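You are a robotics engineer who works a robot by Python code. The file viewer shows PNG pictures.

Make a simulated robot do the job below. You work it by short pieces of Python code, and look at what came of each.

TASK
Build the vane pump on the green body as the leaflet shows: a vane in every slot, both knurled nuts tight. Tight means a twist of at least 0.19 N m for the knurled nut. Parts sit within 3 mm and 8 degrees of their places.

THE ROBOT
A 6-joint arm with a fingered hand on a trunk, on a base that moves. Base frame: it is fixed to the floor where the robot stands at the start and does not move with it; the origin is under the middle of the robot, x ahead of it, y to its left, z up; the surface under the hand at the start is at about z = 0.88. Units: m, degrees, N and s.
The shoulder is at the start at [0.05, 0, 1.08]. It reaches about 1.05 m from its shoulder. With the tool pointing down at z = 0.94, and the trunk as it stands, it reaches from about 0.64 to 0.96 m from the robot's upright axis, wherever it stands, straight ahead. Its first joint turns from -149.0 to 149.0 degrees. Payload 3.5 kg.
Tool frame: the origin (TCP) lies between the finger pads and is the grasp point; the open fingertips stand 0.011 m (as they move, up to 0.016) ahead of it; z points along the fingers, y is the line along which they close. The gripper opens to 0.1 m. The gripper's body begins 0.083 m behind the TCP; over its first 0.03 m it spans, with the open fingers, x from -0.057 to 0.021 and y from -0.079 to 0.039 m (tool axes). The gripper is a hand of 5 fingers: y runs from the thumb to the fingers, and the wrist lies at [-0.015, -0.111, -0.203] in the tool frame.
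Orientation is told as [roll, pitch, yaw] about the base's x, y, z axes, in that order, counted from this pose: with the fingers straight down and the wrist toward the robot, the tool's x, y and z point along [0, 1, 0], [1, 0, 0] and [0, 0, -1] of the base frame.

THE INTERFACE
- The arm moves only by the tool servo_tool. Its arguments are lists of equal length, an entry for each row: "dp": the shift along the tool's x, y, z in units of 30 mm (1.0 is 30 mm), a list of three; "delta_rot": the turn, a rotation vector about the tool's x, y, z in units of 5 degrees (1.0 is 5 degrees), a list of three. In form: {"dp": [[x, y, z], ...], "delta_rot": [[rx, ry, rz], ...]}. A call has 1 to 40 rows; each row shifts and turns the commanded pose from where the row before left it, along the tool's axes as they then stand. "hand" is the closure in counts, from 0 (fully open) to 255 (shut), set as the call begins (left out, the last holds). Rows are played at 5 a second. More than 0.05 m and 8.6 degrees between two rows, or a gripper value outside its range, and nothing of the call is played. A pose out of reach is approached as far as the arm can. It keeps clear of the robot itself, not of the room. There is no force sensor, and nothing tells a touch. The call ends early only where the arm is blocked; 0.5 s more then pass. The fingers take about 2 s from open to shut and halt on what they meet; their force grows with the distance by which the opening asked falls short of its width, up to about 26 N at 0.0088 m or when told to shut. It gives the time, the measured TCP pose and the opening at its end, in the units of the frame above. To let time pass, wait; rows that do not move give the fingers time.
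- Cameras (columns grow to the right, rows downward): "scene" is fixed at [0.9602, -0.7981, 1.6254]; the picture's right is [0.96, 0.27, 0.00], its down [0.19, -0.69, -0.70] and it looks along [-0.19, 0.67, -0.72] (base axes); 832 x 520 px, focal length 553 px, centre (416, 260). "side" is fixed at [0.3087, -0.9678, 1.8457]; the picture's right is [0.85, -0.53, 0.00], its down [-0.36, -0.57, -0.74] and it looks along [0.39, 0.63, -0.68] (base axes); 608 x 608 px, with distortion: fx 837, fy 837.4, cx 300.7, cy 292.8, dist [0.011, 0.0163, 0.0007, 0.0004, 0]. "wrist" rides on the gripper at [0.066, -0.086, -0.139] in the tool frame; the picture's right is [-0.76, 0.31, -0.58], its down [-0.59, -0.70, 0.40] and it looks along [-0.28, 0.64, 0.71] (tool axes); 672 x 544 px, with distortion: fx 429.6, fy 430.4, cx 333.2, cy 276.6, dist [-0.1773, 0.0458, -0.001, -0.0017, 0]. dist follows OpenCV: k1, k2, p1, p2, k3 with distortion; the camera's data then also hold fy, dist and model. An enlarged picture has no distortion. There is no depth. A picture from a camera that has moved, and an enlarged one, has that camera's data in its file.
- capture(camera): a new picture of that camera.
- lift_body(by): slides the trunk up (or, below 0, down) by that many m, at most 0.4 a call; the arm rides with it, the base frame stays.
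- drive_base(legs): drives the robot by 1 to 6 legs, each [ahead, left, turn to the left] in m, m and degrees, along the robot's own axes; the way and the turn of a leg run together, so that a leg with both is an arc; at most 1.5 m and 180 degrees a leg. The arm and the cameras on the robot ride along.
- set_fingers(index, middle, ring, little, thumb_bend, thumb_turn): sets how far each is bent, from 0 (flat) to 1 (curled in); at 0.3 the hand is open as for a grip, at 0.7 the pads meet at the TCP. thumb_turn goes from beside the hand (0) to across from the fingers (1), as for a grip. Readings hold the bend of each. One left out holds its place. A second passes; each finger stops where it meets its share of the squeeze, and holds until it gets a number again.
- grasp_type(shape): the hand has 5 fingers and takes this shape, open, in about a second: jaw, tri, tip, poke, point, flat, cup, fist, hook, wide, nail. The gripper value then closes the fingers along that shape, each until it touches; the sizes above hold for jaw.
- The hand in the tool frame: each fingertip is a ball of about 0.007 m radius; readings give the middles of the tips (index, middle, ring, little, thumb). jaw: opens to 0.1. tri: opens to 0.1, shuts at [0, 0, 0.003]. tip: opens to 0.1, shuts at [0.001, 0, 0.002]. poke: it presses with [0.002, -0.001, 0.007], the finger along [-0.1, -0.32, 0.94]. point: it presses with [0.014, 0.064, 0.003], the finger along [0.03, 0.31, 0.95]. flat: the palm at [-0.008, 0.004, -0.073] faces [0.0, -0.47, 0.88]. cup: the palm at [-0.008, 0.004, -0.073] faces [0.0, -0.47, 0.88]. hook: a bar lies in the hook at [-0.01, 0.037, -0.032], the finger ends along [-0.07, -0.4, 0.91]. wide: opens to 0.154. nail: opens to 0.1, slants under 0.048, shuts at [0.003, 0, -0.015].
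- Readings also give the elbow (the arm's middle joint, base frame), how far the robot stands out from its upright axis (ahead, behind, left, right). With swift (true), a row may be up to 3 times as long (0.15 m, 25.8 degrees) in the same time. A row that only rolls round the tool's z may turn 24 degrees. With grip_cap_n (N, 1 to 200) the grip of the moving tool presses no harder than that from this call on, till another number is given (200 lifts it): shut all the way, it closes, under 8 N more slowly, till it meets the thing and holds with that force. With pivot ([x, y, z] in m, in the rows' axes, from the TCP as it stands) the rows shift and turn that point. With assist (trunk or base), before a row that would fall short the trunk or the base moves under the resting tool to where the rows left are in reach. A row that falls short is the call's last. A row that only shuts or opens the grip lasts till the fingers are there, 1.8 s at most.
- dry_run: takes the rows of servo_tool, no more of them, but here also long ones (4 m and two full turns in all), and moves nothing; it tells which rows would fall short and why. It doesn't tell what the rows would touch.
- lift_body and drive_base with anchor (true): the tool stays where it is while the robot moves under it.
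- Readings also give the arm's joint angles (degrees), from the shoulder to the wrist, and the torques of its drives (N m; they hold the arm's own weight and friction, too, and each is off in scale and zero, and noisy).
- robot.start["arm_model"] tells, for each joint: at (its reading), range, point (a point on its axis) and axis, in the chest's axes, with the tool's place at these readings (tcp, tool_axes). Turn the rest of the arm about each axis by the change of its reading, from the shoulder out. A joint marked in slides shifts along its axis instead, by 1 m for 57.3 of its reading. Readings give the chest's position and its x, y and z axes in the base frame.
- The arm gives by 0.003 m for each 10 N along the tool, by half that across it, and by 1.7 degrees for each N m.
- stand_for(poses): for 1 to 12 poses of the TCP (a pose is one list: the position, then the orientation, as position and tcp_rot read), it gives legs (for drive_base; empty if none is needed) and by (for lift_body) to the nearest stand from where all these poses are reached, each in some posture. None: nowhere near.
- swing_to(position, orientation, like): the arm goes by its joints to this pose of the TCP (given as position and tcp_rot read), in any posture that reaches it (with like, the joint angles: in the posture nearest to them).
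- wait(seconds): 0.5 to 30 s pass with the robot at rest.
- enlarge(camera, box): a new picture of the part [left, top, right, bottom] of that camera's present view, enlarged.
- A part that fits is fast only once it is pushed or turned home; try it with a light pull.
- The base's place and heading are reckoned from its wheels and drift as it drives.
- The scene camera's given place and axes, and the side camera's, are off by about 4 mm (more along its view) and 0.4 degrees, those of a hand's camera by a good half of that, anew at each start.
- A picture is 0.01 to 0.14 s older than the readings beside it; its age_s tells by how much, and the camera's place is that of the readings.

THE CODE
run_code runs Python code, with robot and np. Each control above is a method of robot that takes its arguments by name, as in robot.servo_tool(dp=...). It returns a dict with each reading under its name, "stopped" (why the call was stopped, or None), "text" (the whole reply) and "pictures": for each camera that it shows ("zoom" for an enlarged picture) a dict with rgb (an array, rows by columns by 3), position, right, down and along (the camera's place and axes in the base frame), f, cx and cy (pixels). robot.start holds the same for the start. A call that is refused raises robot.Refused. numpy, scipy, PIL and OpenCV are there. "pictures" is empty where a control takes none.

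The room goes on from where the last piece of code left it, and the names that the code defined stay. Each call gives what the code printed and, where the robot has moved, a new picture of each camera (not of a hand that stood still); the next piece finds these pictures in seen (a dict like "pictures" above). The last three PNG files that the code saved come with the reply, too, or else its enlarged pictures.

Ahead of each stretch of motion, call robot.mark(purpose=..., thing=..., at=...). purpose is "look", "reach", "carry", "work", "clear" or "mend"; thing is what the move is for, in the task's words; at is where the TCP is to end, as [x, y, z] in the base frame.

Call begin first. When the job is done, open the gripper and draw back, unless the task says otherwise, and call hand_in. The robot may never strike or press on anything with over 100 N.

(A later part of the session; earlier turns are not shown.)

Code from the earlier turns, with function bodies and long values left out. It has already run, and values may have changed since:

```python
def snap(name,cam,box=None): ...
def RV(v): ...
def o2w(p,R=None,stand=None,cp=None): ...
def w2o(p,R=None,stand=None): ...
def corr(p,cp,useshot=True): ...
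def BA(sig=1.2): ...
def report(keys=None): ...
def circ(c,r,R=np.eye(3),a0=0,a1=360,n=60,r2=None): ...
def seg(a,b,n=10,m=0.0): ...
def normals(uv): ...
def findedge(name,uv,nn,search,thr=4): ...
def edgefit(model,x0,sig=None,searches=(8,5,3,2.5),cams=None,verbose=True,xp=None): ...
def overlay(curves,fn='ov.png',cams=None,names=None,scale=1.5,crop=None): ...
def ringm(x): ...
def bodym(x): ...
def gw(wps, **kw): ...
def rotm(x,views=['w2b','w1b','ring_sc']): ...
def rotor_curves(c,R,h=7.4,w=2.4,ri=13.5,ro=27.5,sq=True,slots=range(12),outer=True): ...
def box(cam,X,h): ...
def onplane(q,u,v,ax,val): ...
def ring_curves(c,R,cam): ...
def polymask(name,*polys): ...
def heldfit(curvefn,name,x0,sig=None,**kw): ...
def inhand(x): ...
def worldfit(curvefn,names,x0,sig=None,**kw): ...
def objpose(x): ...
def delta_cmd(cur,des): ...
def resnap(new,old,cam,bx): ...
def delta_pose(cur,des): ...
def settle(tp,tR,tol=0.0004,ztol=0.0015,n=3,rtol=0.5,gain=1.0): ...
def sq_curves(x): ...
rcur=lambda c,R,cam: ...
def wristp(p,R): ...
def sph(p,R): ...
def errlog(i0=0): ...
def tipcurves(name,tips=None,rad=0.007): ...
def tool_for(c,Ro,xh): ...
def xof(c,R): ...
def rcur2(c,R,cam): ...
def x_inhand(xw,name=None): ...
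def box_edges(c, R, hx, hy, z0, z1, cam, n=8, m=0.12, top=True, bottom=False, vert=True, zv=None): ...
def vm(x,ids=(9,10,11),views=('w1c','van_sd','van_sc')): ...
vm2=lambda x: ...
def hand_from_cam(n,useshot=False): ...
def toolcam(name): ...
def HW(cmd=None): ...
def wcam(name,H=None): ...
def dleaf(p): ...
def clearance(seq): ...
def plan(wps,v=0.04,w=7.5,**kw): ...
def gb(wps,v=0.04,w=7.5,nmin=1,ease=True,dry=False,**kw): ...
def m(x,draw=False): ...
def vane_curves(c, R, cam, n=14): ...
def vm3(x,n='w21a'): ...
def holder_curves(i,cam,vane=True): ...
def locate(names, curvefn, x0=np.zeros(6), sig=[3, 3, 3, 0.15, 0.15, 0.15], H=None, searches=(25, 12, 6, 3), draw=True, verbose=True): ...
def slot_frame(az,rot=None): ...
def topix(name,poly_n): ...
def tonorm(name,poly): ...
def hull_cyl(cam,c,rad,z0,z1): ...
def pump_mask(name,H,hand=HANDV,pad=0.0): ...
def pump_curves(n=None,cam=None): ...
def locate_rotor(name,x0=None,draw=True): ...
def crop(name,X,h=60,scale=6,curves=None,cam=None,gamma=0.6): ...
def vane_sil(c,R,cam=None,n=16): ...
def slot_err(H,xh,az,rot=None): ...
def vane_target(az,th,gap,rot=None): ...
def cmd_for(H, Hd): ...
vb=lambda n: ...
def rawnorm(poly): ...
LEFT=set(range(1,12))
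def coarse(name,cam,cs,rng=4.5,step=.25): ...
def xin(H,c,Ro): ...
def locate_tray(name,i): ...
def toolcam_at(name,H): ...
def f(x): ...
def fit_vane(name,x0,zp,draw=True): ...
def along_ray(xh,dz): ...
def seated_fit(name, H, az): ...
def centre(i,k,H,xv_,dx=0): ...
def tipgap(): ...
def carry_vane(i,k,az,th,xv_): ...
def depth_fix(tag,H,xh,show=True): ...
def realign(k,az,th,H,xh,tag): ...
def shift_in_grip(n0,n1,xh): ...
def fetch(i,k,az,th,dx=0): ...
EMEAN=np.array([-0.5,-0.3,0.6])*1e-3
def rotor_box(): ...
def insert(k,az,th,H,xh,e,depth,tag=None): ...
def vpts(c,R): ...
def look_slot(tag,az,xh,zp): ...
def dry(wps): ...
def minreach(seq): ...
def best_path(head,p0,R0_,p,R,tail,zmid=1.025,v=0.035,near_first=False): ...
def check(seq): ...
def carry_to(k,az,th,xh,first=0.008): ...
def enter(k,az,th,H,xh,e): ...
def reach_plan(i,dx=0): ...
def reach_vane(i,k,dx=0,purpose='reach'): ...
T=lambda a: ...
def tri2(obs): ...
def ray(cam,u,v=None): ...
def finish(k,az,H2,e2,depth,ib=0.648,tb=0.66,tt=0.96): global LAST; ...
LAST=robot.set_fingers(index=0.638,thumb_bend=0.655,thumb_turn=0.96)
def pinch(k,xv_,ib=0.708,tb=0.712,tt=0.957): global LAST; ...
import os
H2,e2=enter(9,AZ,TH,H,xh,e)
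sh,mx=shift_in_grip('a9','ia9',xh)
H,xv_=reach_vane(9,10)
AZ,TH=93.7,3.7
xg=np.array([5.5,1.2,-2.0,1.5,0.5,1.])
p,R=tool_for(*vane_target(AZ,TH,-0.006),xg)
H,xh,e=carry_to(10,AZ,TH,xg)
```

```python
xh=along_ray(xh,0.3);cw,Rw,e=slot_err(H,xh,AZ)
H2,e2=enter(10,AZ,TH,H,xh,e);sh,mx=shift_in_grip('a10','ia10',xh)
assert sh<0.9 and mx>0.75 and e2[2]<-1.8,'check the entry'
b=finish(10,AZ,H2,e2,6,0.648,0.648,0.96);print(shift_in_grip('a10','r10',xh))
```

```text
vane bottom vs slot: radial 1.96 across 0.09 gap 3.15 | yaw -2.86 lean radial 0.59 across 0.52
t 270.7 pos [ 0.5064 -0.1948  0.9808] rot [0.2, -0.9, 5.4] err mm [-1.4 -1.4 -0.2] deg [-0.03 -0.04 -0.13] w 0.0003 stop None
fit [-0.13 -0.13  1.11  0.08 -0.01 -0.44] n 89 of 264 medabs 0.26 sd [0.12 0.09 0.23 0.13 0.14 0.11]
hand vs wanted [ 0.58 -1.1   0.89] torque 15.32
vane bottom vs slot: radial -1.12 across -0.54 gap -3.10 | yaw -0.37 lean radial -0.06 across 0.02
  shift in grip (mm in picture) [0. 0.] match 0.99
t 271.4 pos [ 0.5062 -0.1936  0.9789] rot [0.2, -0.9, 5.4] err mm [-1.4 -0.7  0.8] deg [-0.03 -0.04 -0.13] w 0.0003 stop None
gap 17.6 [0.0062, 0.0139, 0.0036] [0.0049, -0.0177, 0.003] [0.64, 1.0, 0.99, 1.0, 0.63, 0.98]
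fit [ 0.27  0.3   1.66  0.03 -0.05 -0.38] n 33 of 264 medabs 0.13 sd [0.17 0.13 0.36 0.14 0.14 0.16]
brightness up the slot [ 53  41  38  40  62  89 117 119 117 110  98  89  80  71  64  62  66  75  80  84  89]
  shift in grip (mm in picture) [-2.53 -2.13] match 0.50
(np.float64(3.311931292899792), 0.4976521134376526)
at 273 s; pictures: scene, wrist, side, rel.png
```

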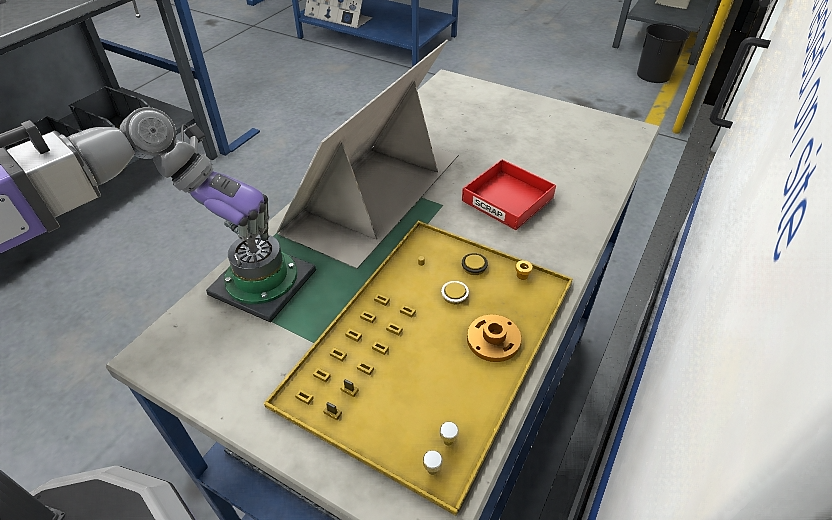

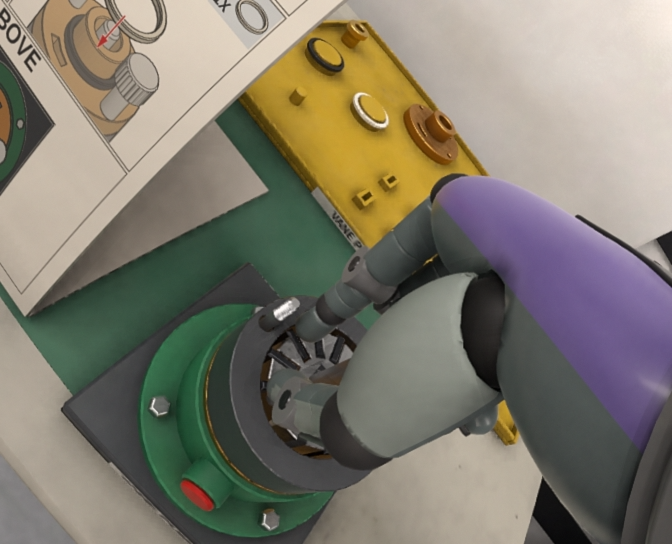

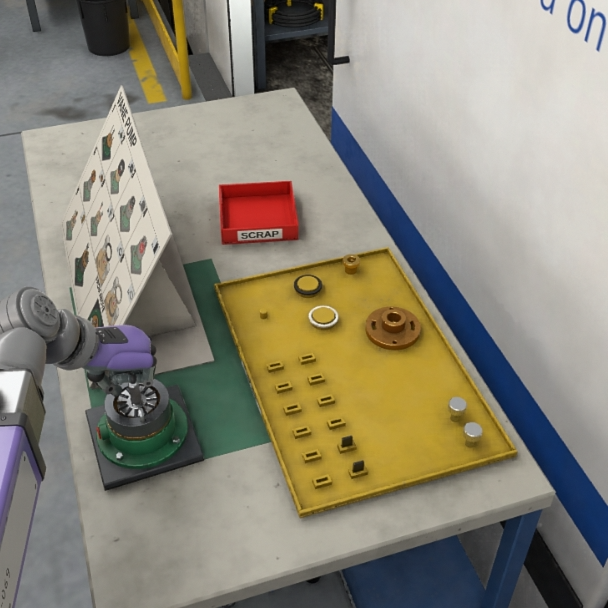

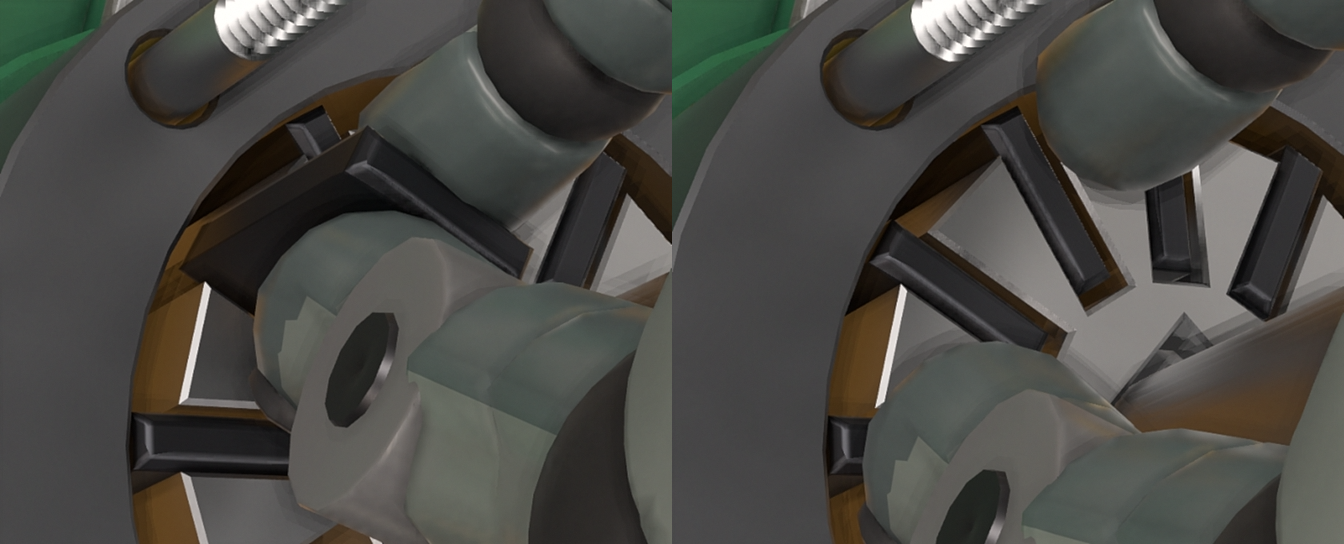

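```python
TRAYERR=np.array([-0.0026,0.0013,0.0004]);XPICK=np.array([5.8,0.2,-2.6,-1.5,0,0])
H,xv_=reach_vane(10,11);print(LAST['fingertips'][0],LAST['fingertips'][4],LAST['bend'])
assert abs(xv_[0]-5.8)<2 and abs(xv_[1])<1.8 and -4<xv_[2]<-1.2
x0=pinch(11,xv_)
if os.path.exists('ov.png'): os.remove('ov.png')
for az,th in((153.7,63.7),(183.7,93.7)):
    for t in(-3,0,3):
        p,R=tool_for(*vane_target(az,th,-0.006),np.array([5.5,0,-2.5,t,0,0]));print(az,t,minreach([w2o(p,R)]))
```

```text
t 276.5 pos [ 0.7481 -0.3867  0.9104] rot [0.0, 1.8, 75.9] err mm [-1.6 -2.6  2.8] deg [-0.44 -0.04 -0.12] w 0.016 stop None
gap 17.6
fit [-0.87  0.23  1.89 -0.03  0.09 -0.11] n 280 of 324 medabs 0.33 sd [0.05 0.04 0.12 0.08 0.1  0.05]
vane in tool [ 7.74  0.85 -1.11 -1.55 -0.08  0.11]
[0.0062, 0.0139, 0.0036] [0.0049, -0.0177, 0.003] [0.64, 1.0, 0.99, 1.0, 0.63, 0.98]
Traceback (most recent call last):
  File "code120", line 4, in <module>
    assert abs(xv_[0]-5.8)<2 and abs(xv_[1])<1.8 and -4<xv_[2]<-1.2
           ^^^^^^^^^^^^^^^^^^^^^^^^^^^^^^^^^^^^^^^^^^^^^^^^^^^^^^^^
AssertionError
at 277 s; pictures: scene, wrist, side, ov.png
```

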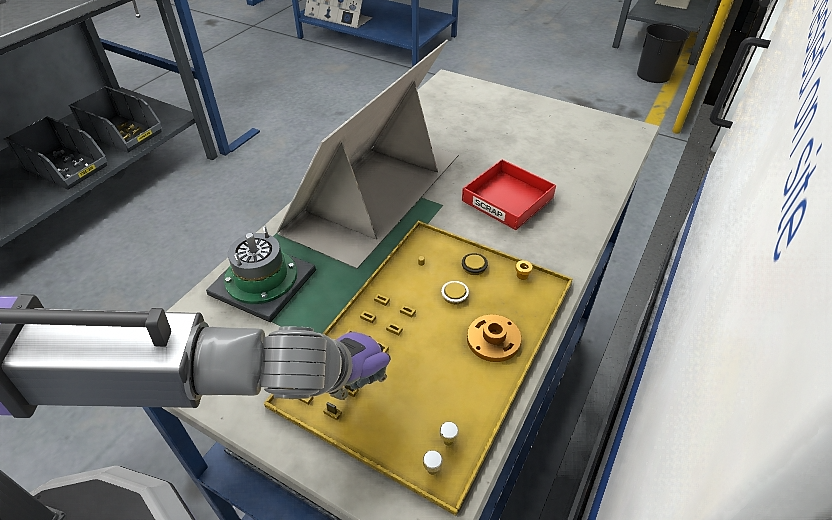

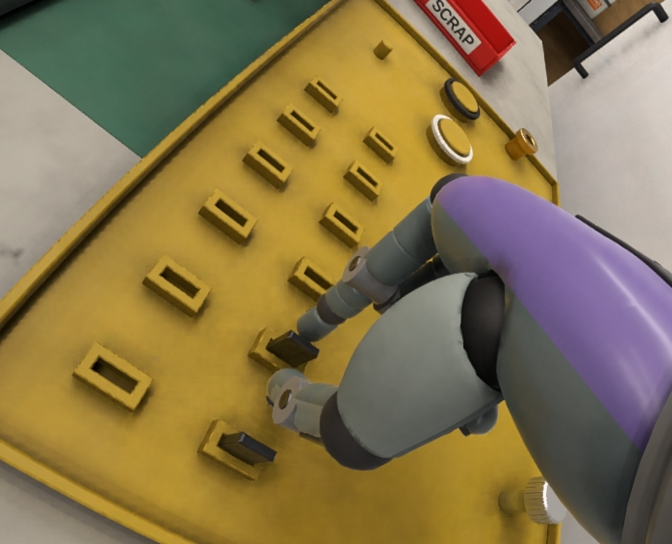

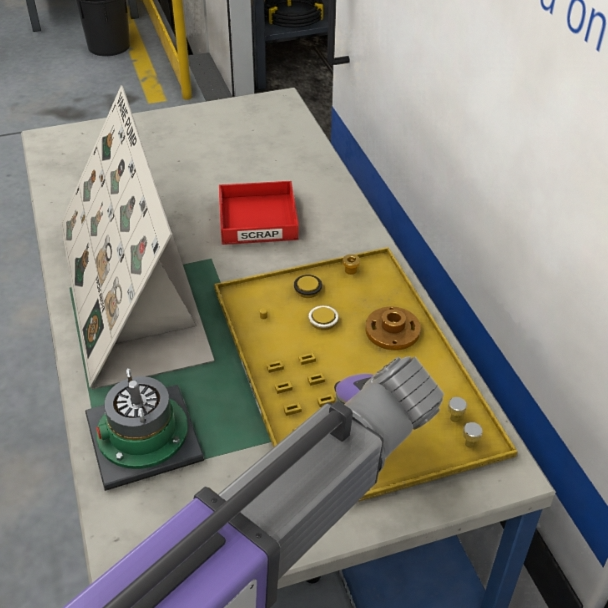

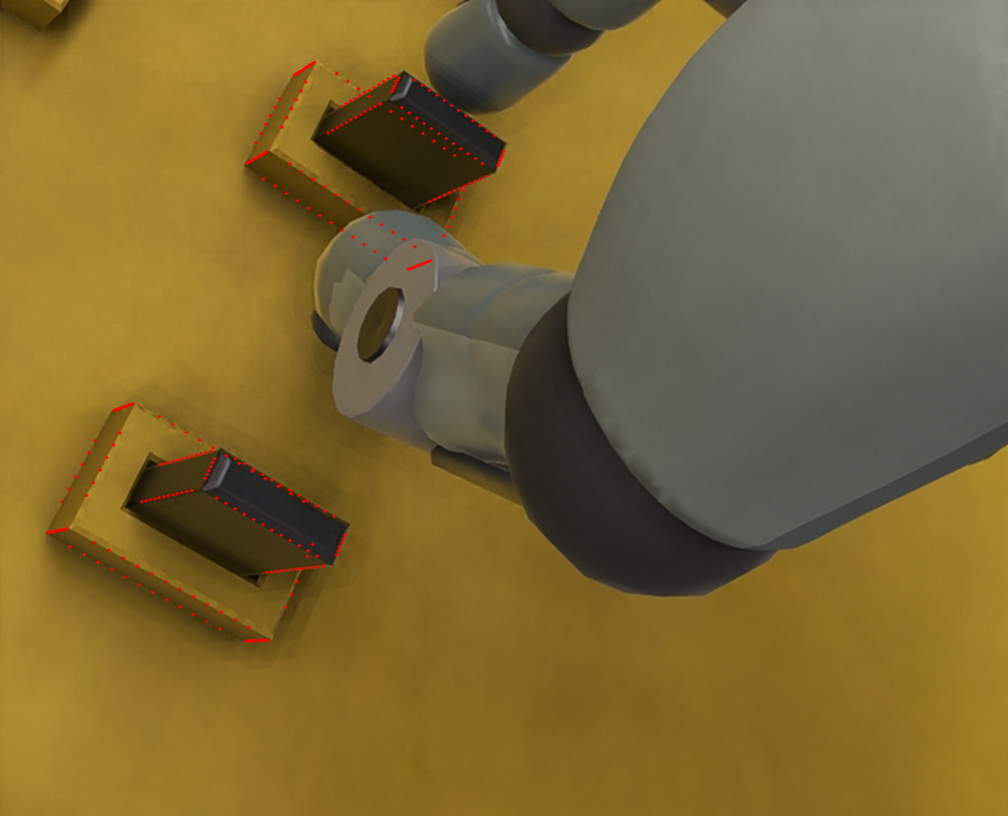

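```python
H,xv_=centre(10,11,H,xv_)
assert abs(xv_[0]-5.8)<2 and abs(xv_[1])<1.8 and -4<xv_[2]<-1.2
x0=pinch(11,xv_)
if os.path.exists('ov.png'): os.remove('ov.png')
for az,th in((153.7,63.7),(183.7,93.7)):
    for t in(-3,0,3):
        p,R=tool_for(*vane_target(az,th,-0.006),np.array([5.5,0,-2.5,t,0,0]));print(az,t,minreach([w2o(p,R)]))
```

```text
t 277.1 pos [ 0.7465 -0.3867  0.9078] rot [0.0, 1.8, 75.9] err mm [-1.4 -3.7  1.7] deg [-0.44 -0.04 -0.12] w 0.016 stop None
fit [-1.55  0.05  1.61 -0.11  0.04 -0.16] n 273 of 324 medabs 0.38 sd [0.05 0.04 0.12 0.08 0.1  0.05]
vane in tool [ 5.18  0.52 -2.9  -1.62 -0.01  0.16]
gap 1.0 [0.006, 0.007, 0.0027] [0.0052, -0.008, 0.0018] [0.7, 1.0, 0.99, 1.0, 0.68, 0.99]
153.7 -3 0.4998320435120869
153.7 0 0.48937222181572765
153.7 3 0.47927234084793774
183.7 -3 0.5264277696215921
183.7 0 0.5194033135050524
183.7 3 0.5127488272217264
at 278 s; pictures: scene, wrist, side, in.png
```

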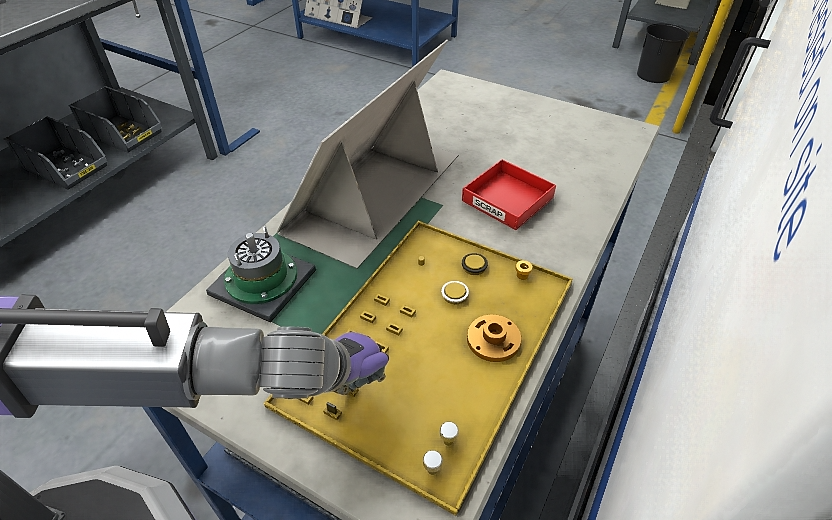

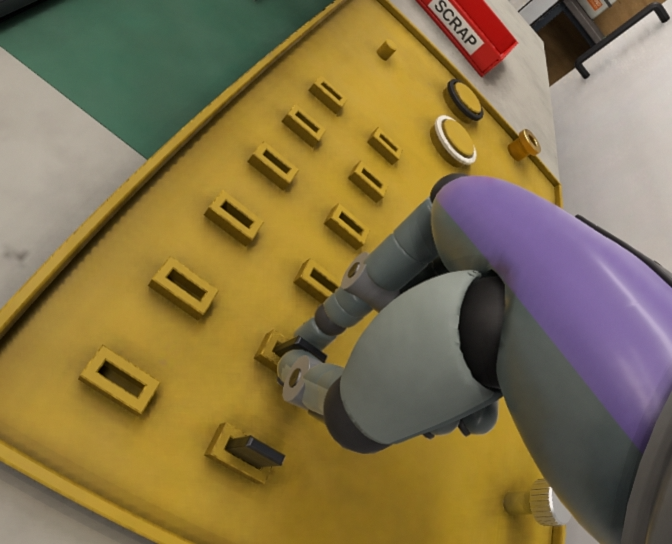

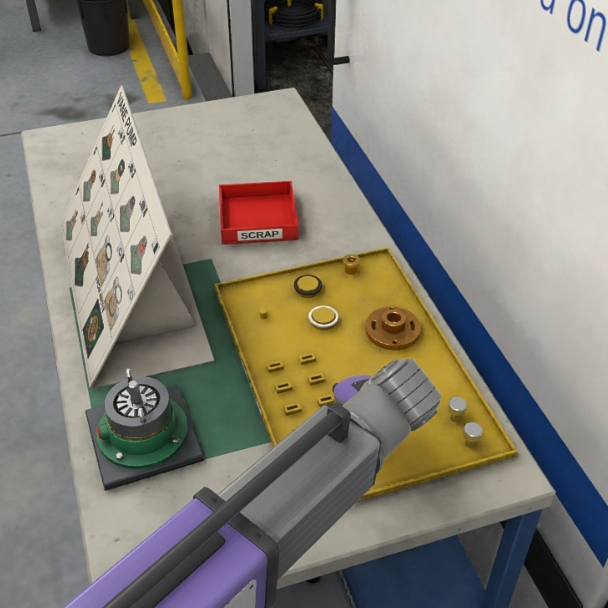

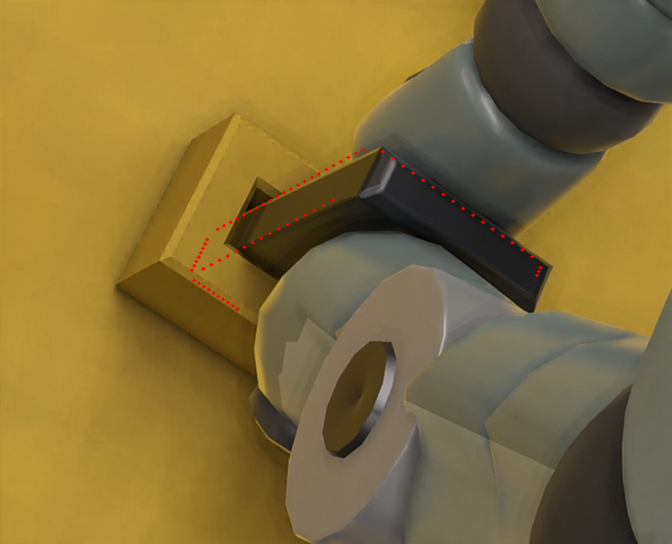

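```python
LEFT.discard(10);AZ,TH=183.7,93.7
xg=np.array([4.7,-0.2,-2.9,1.0,1.0,1.])
H,xh,e=carry_to(11,AZ,TH,xg);print(xh,LAST['joint angles'])
```

```text
t 282.2 pos [ 0.4902 -0.2089  0.9899] rot [-0.9, -0.9, 92.6] err mm [-1.7  0.4  2.3] deg [-0.25 -0.01 -0.09] w 0.0002 stop None
[0.0059, 0.0061, 0.0023] [0.0061, -0.0093, 0.002]
fit [-3.12  1.84  2.75  0.03  0.09 -0.41] n 95 of 264 medabs 0.25 sd [0.11 0.14 0.27 0.14 0.13 0.11]
fit [ 4.56 -1.32 -2.96 -2.62  1.13  0.48] n 73 of 75 medabs 0.38 sd [0.08 0.1  0.14 0.14 0.15 0.26]
  y at the pinch -1.06
vane bottom vs slot: radial 2.41 across -2.82 gap 6.25 | yaw -0.89 lean radial -0.13 across 3.66
sc11 crop origin 272 169 scale 6
sd11 crop origin 146 273 scale 6
  depth: scene -0.8 (1201/244) side -2.0 (0/0) both -0.8
(np.float64(-0.8000000000000003), np.float64(4.906654599417801))
[ 4.5578 -1.3184 -2.9566 -2.6218  1.1292  0.4771] [-44.9, 92.4, 0.0, 1.8, 29.5, -67.5, -54.5]
at 282 s; pictures: scene, wrist, side, c.png
```

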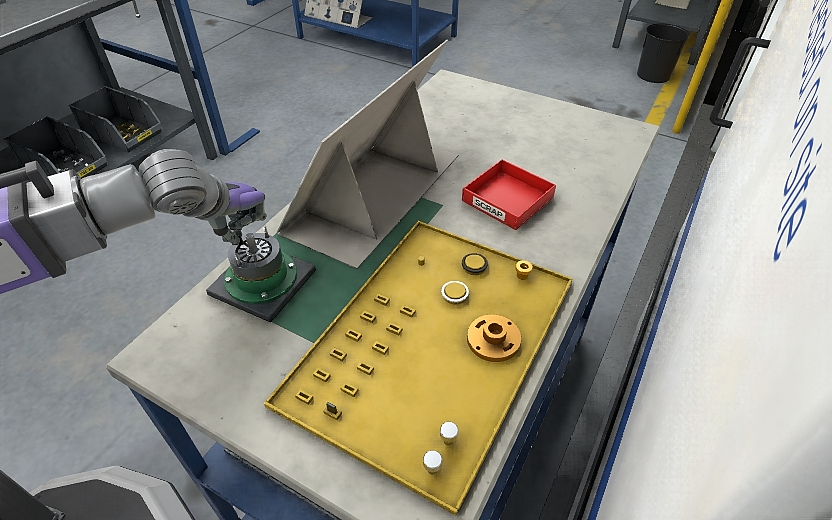

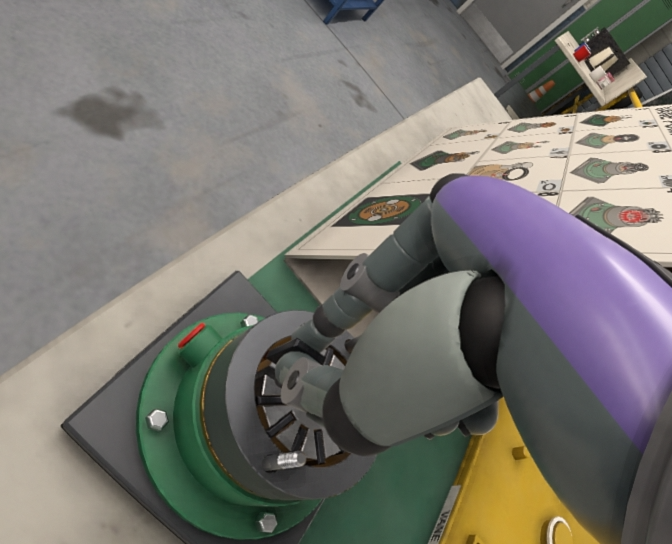

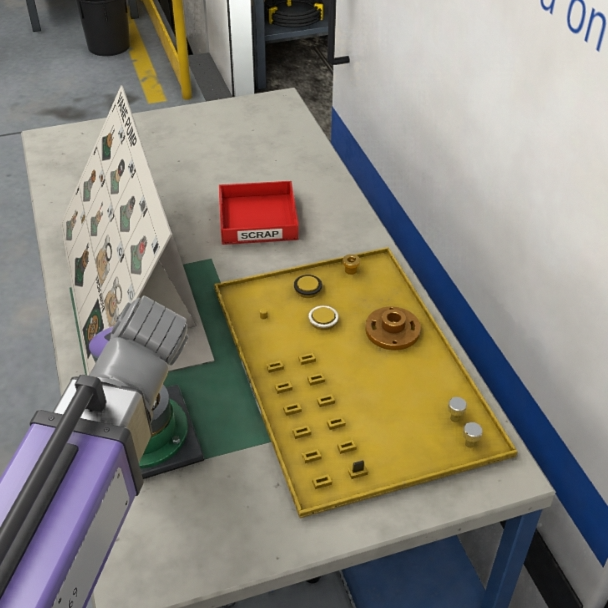

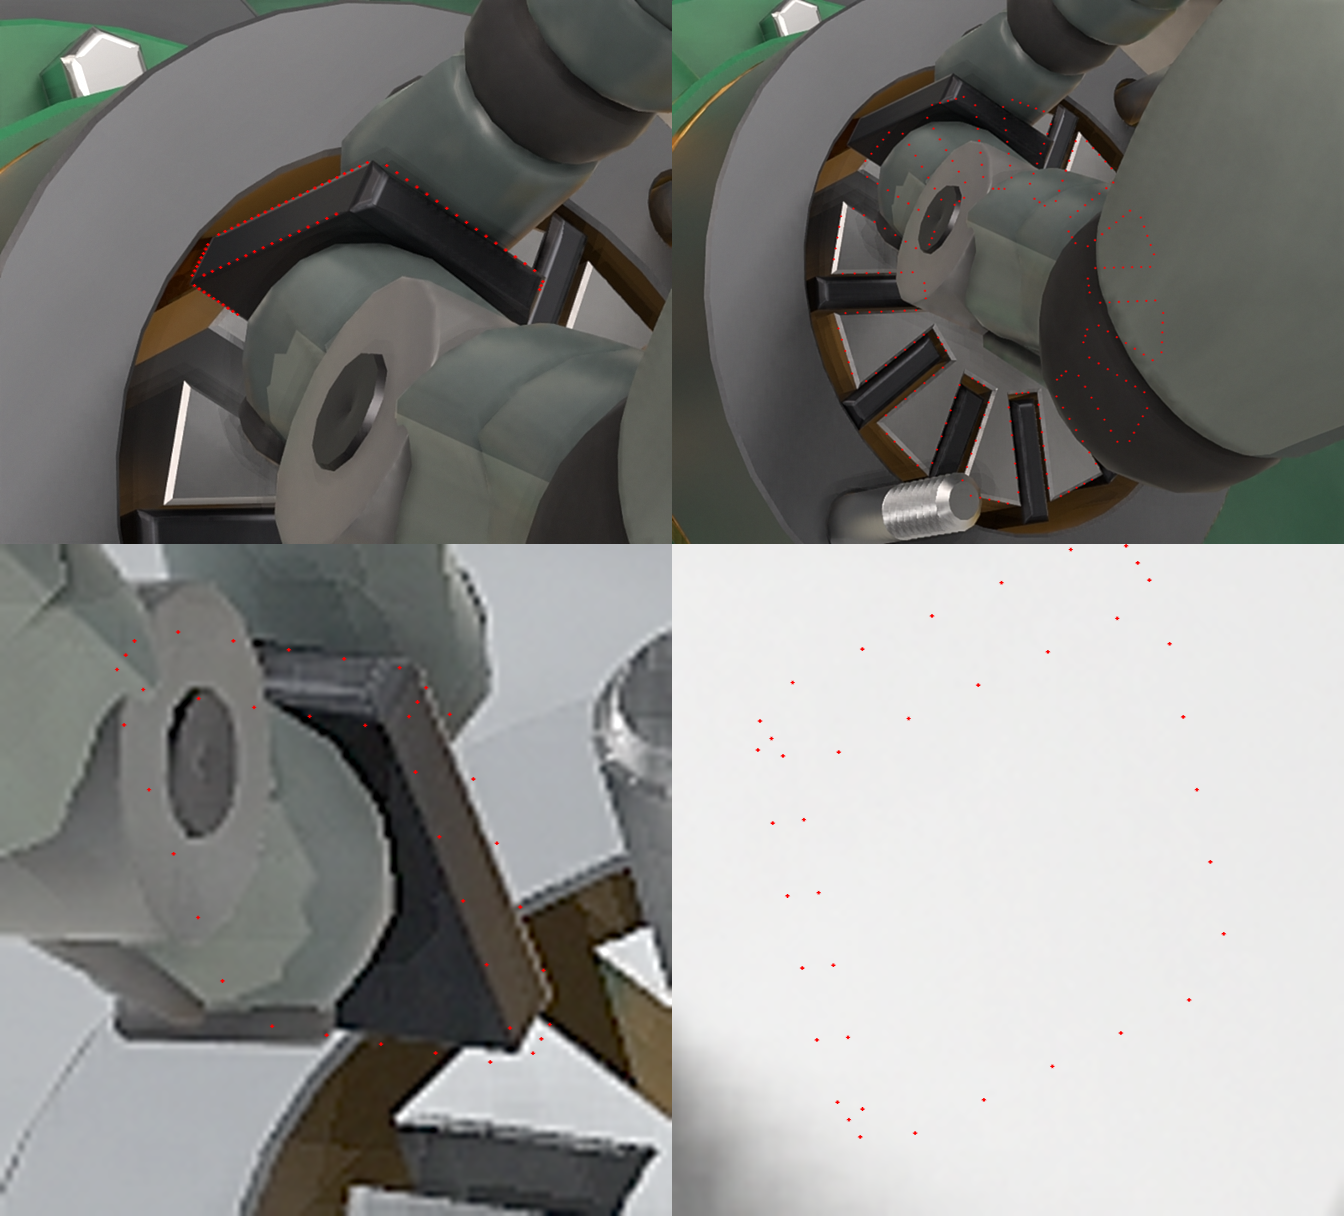

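```python
xh=along_ray(xh,-0.5);H,xh,e=realign(11,AZ,TH,H,xh,'11b');print(depth_fix('11b',H,xh))
```

```text
t 283.7 pos [ 0.4919 -0.2114  0.9851] rot [-1.1, 2.7, 93.5] err mm [-2.6 -1.1  1.5] deg [-0.2  -0.01 -0.09] w 0.0002 stop None
fit [-2.51  1.22  2.47  0.04  0.08 -0.4 ] n 87 of 264 medabs 0.29 sd [0.11 0.12 0.27 0.14 0.14 0.11]
fit [ 4.66 -1.66 -3.46 -2.76  0.98 -0.45] n 71 of 75 medabs 0.33 sd [0.08 0.1  0.14 0.14 0.14 0.26]
  y at the pinch -1.37
vane bottom vs slot: radial -0.71 across 0.67 gap 2.53 | yaw -0.92 lean radial 0.14 across 0.14
sc11b crop origin 282 185 scale 6
sd11b crop origin 165 283 scale 6
  depth: scene -0.4 (756/325) side -2.0 (0/0) both -0.4
(np.float64(-0.40000000000000036), np.float64(2.3210428125090266))
at 284 s; pictures: scene, wrist, side, c.png
```

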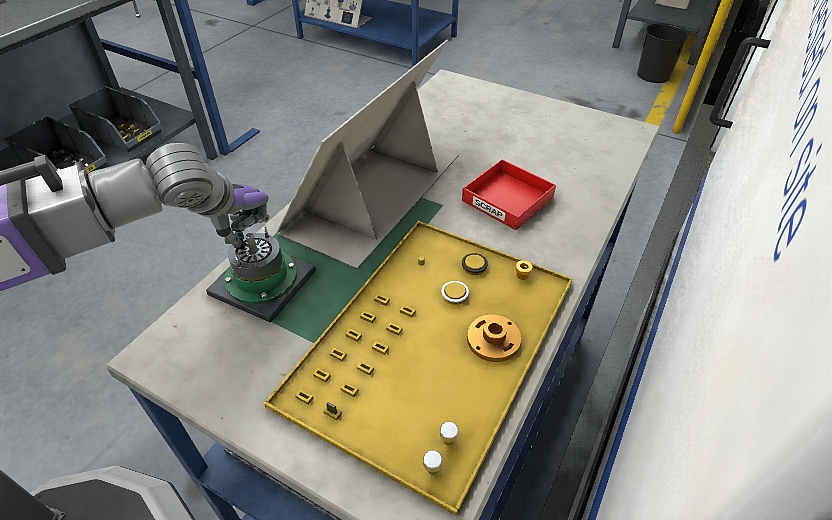

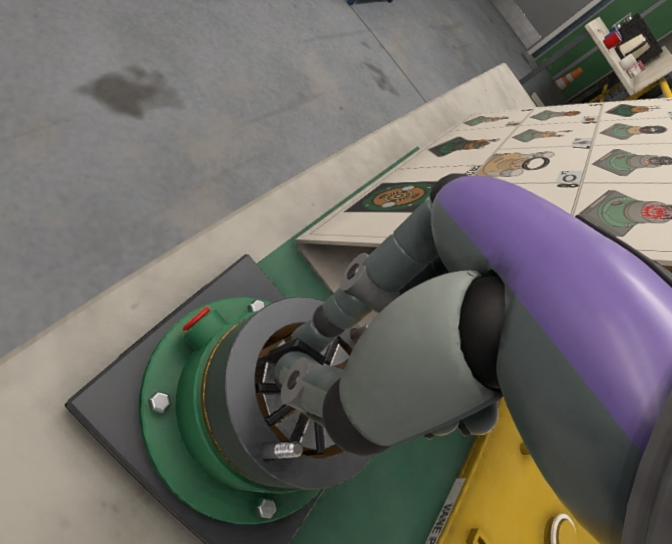

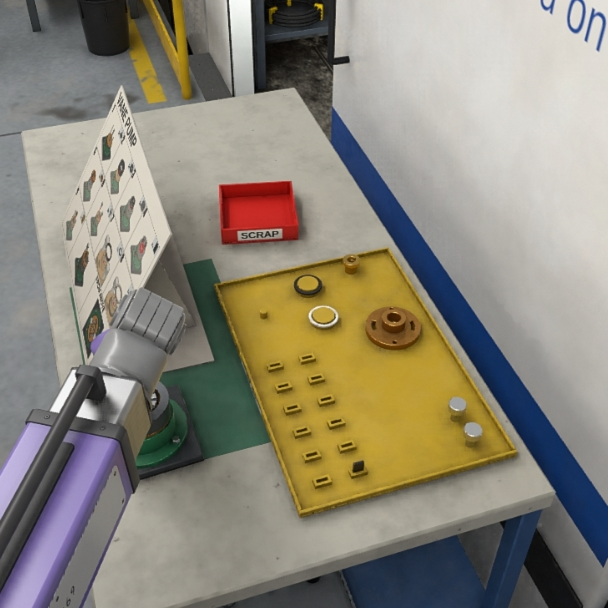

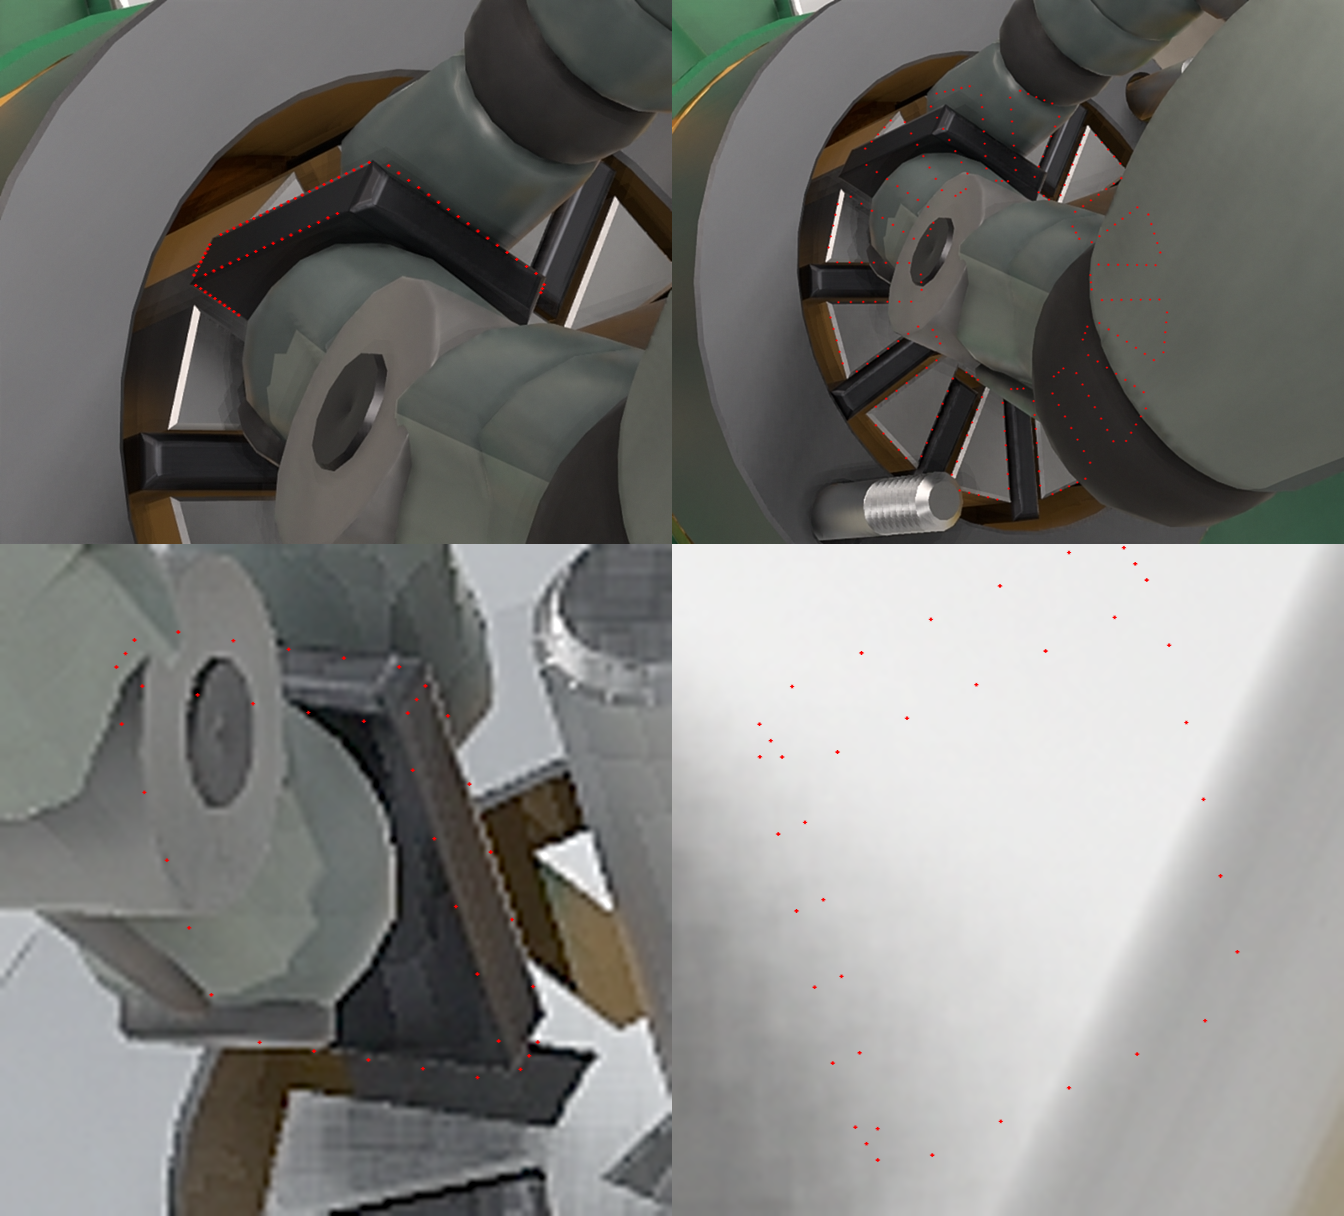

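```python
EM0=EMEAN.copy();EMEAN=np.array([-0.0022,0.0011,0.002])
xh=along_ray(xh,-0.2);cw,Rw,e=slot_err(H,xh,AZ)
H2,e2=enter(11,AZ,TH,H,xh,e);sh,mx=shift_in_grip('a11b','ia11',xh)
assert sh<0.9 and mx>0.75 and e2[2]<-1.8,'check the entry'
b=finish(11,AZ,H2,e2,6,0.648,0.648,0.96);print(shift_in_grip('a11b','r11',xh))
```

```text
vane bottom vs slot: radial -0.63 across 0.77 gap 2.73 | yaw -0.92 lean radial 0.14 across 0.14
t 285.4 pos [ 0.4922 -0.2089  0.9785] rot [-1.1, 2.7, 94.5] err mm [-1.6  0.5  1.5] deg [-0.05 -0.15 -0.01] w 0.0002 stop None
fit [-2.15  1.28  2.06  0.03  0.03 -0.37] n 65 of 264 medabs 0.29 sd [0.13 0.14 0.33 0.15 0.14 0.13]
hand vs wanted [ 0.26  0.1  -0.25] torque 15.01
vane bottom vs slot: radial -0.28 across -0.07 gap -4.25 | yaw 0.03 lean radial 0.04 across -0.01
  shift in grip (mm in picture) [0. 0.] match 1.00
t 286.1 pos [ 0.4924 -0.2109  0.977 ] rot [-1.1, 2.8, 94.4] err mm [-1.4 -1.5  1.8] deg [-0.15 -0.15 -0.11] w 0.0002 stop None
gap 16.2 [0.0055, 0.0145, 0.0037] [0.006, -0.0157, 0.0026] [0.63, 1.0, 0.99, 1.0, 0.64, 0.98]
fit [ 3.9   1.51 -1.16  0.02  0.02 -0.26] n 32 of 264 medabs 0.86 sd [0.16 0.19 0.44 0.14 0.14 0.17]
brightness up the slot [45 43 55 58 57 59 54 54 57 59 58 53 49 47 46 48 51 54 54 60 66]
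  shift in grip (mm in picture) [-2.93 -0.73] match 0.47
(np.float64(3.0236107921196176), 0.4662475883960724)
at 287 s; pictures: scene, wrist, side, rel.png
```

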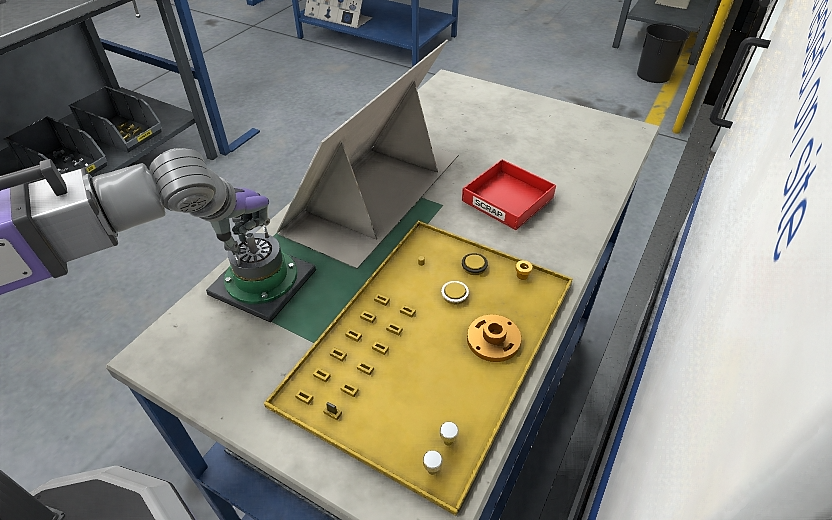

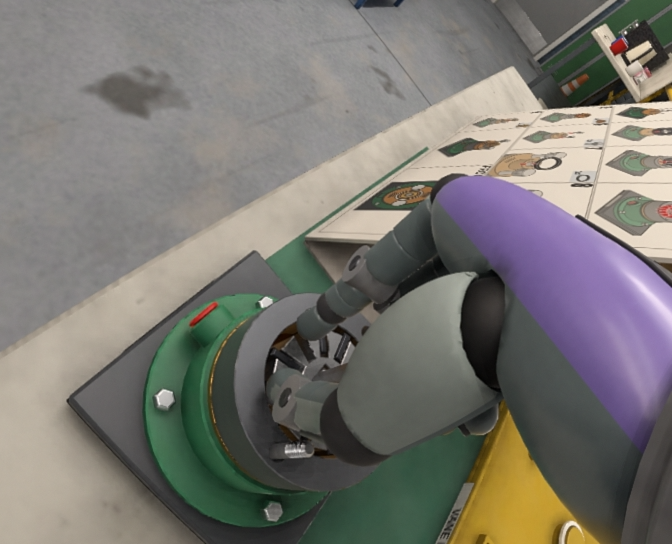

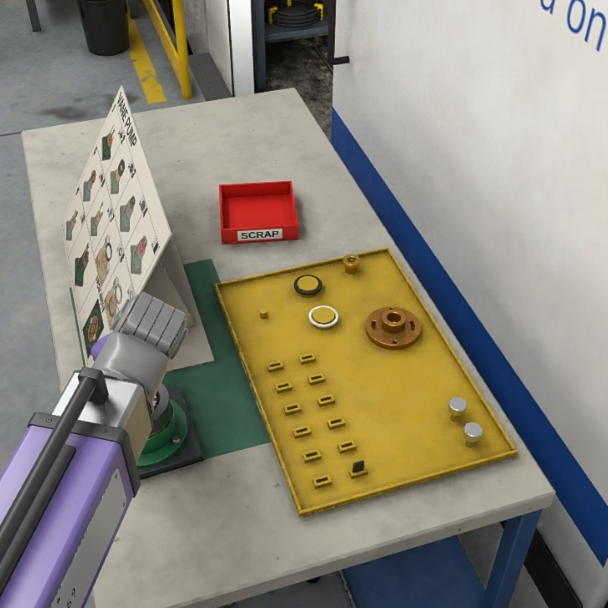

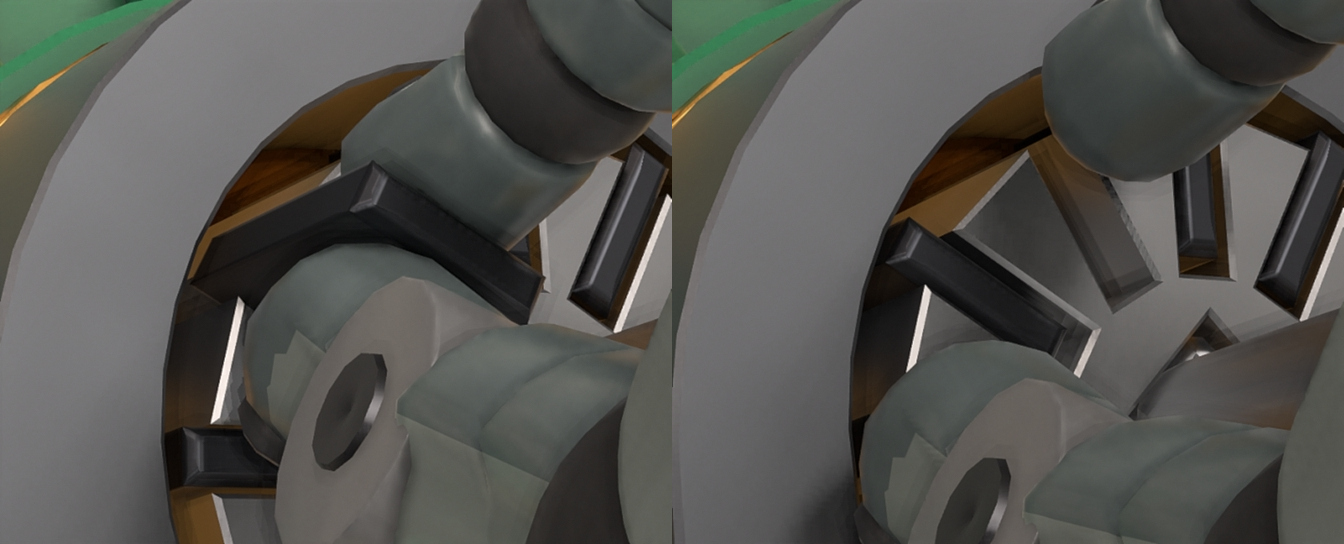

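```python
TRAYERR=np.array([-0.0018,0.0007,0.0012]);XPICK=np.array([5.6,0.0,-2.7,-1.5,0,0])
H,xv_=reach_vane(11,12);print(LAST['fingertips'][0],LAST['fingertips'][4],LAST['bend'])
if not(abs(xv_[0]-5.6)<1.8 and abs(xv_[1])<1.6 and -4<xv_[2]<-1.4): H,xv_=centre(11,12,H,xv_)
assert abs(xv_[0]-5.6)<2 and abs(xv_[1])<1.8 and -4<xv_[2]<-1.2
x0=pinch(12,xv_)
if os.path.exists('ov.png'): os.remove('ov.png')
```

```text
t 290.7 pos [ 0.7372 -0.4265  0.9089] rot [0.1, 1.7, 76.0] err mm [-1.  -0.6  2.3] deg [-0.32  0.04 -0.03] w 0.016 stop None
gap 16.5
fit [-0.65  2.03  1.74  0.18  0.01 -0.11] n 125 of 162 medabs 0.23 sd [0.17 0.16 0.35 0.12 0.13 0.15]
vane in tool [ 6.41 -1.56 -2.12 -1.33 -0.05  0.11]
[0.0055, 0.0145, 0.0037] [0.0051, -0.016, 0.0046] [0.63, 1.0, 0.99, 1.0, 0.65, 0.98]
gap 0.0 [0.007, 0.0066, 0.0018] [0.0054, -0.0074, 0.0027] [0.7, 1.0, 0.99, 1.0, 0.71, 0.99]
at 292 s; pictures: scene, wrist, side, in.png
```

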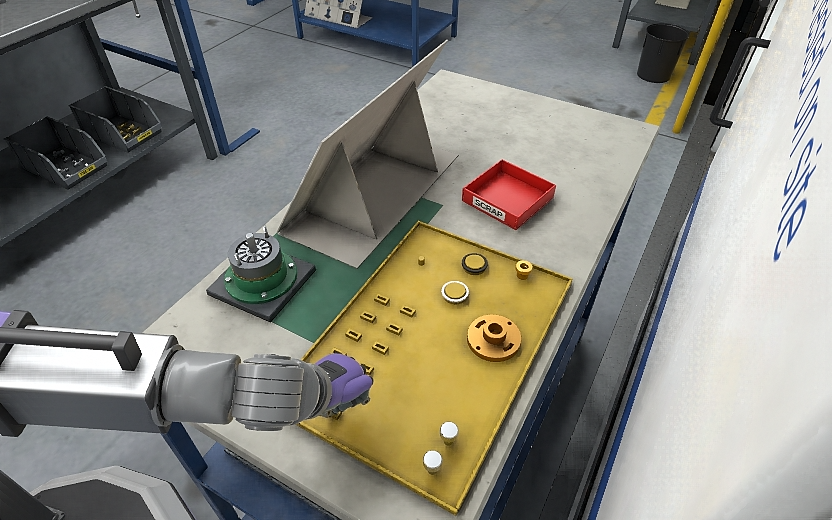

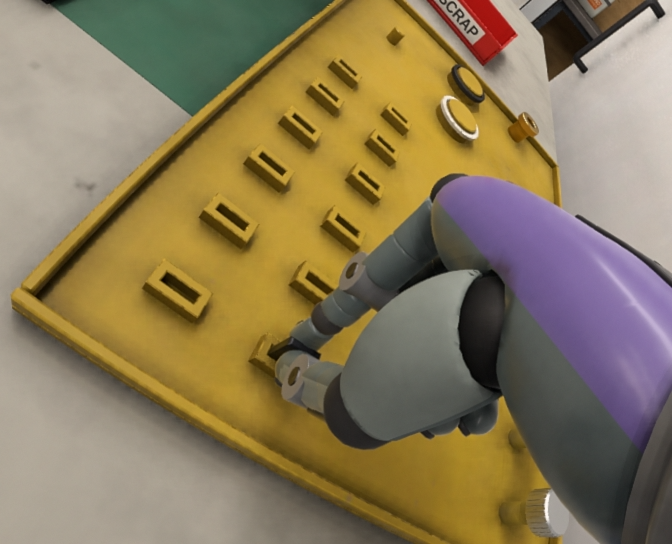

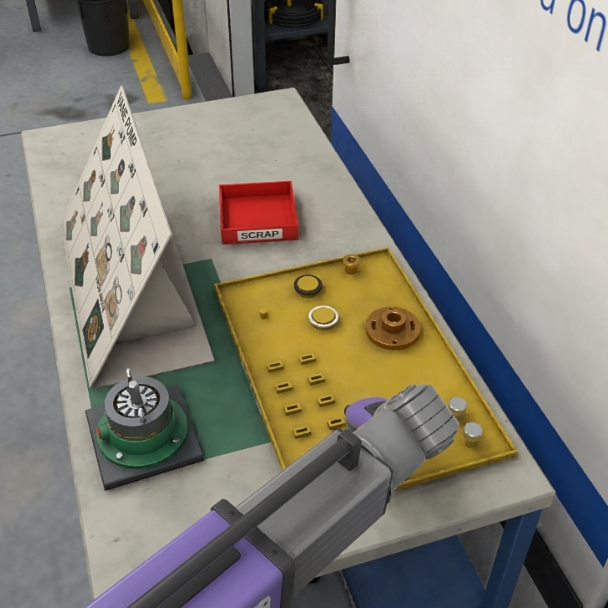

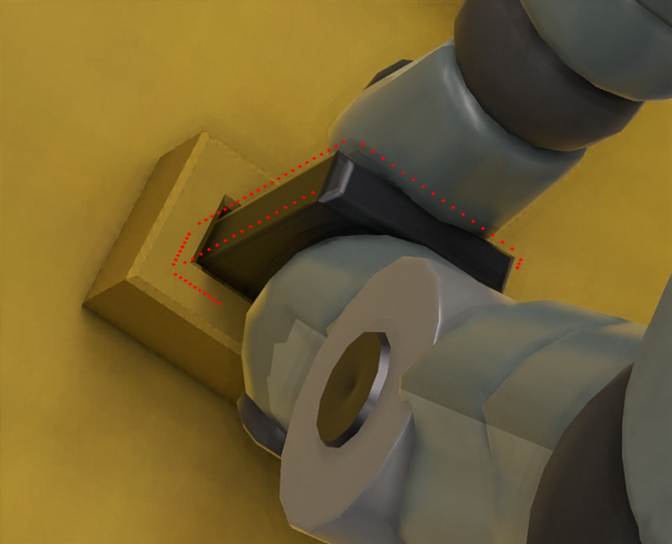

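```python
LEFT.discard(11);AZ,TH=153.7,63.7;PUMPERR=np.array([-0.0018,0.0008,0.0012]);EMEAN=PUMPERR.copy()
xg=np.array([6.6,-0.7,-2.2,-1.5,0,1.])
H,xh,e=carry_to(12,AZ,TH,xg);print(xh,LAST['joint angles'])
```

```text
t 295.7 pos [ 0.4962 -0.2039  0.9893] rot [0.1, 1.5, 62.9] err mm [-0.7 -1.8  1.8] deg [-0.1  -0.02  0.22] w 0.0001 stop None
[0.007, 0.0066, 0.0018] [0.0071, -0.0071, 0.0034]
fit [ 0.91 -0.19  2.11  0.01  0.03 -0.18] n 117 of 264 medabs 0.20 sd [0.11 0.08 0.21 0.13 0.13 0.09]
fit [ 8.02  0.4  -2.2  -1.71 -1.32  0.19] n 26 of 75 medabs 0.27 sd [0.1  0.11 0.15 0.22 0.25 0.53]
  y at the pinch 0.54
vane bottom vs slot: radial -2.04 across -1.53 gap 4.89 | yaw -0.97 lean radial 1.29 across 0.18
sc12 crop origin 312 152 scale 6
sd12 crop origin 155 233 scale 6
  depth: scene -0.8 (594/107) side 2.0 (328/185) both -0.8
(np.float64(-0.8000000000000003), np.float64(2.298321012624265))
[ 8.0185  0.4003 -2.1993 -1.7101 -1.3216  0.1934] [-49.9, 92.9, 0.0, 0.9, 9.7, -58.6, -16.7]
at 296 s; pictures: scene, wrist, side, c.png
```

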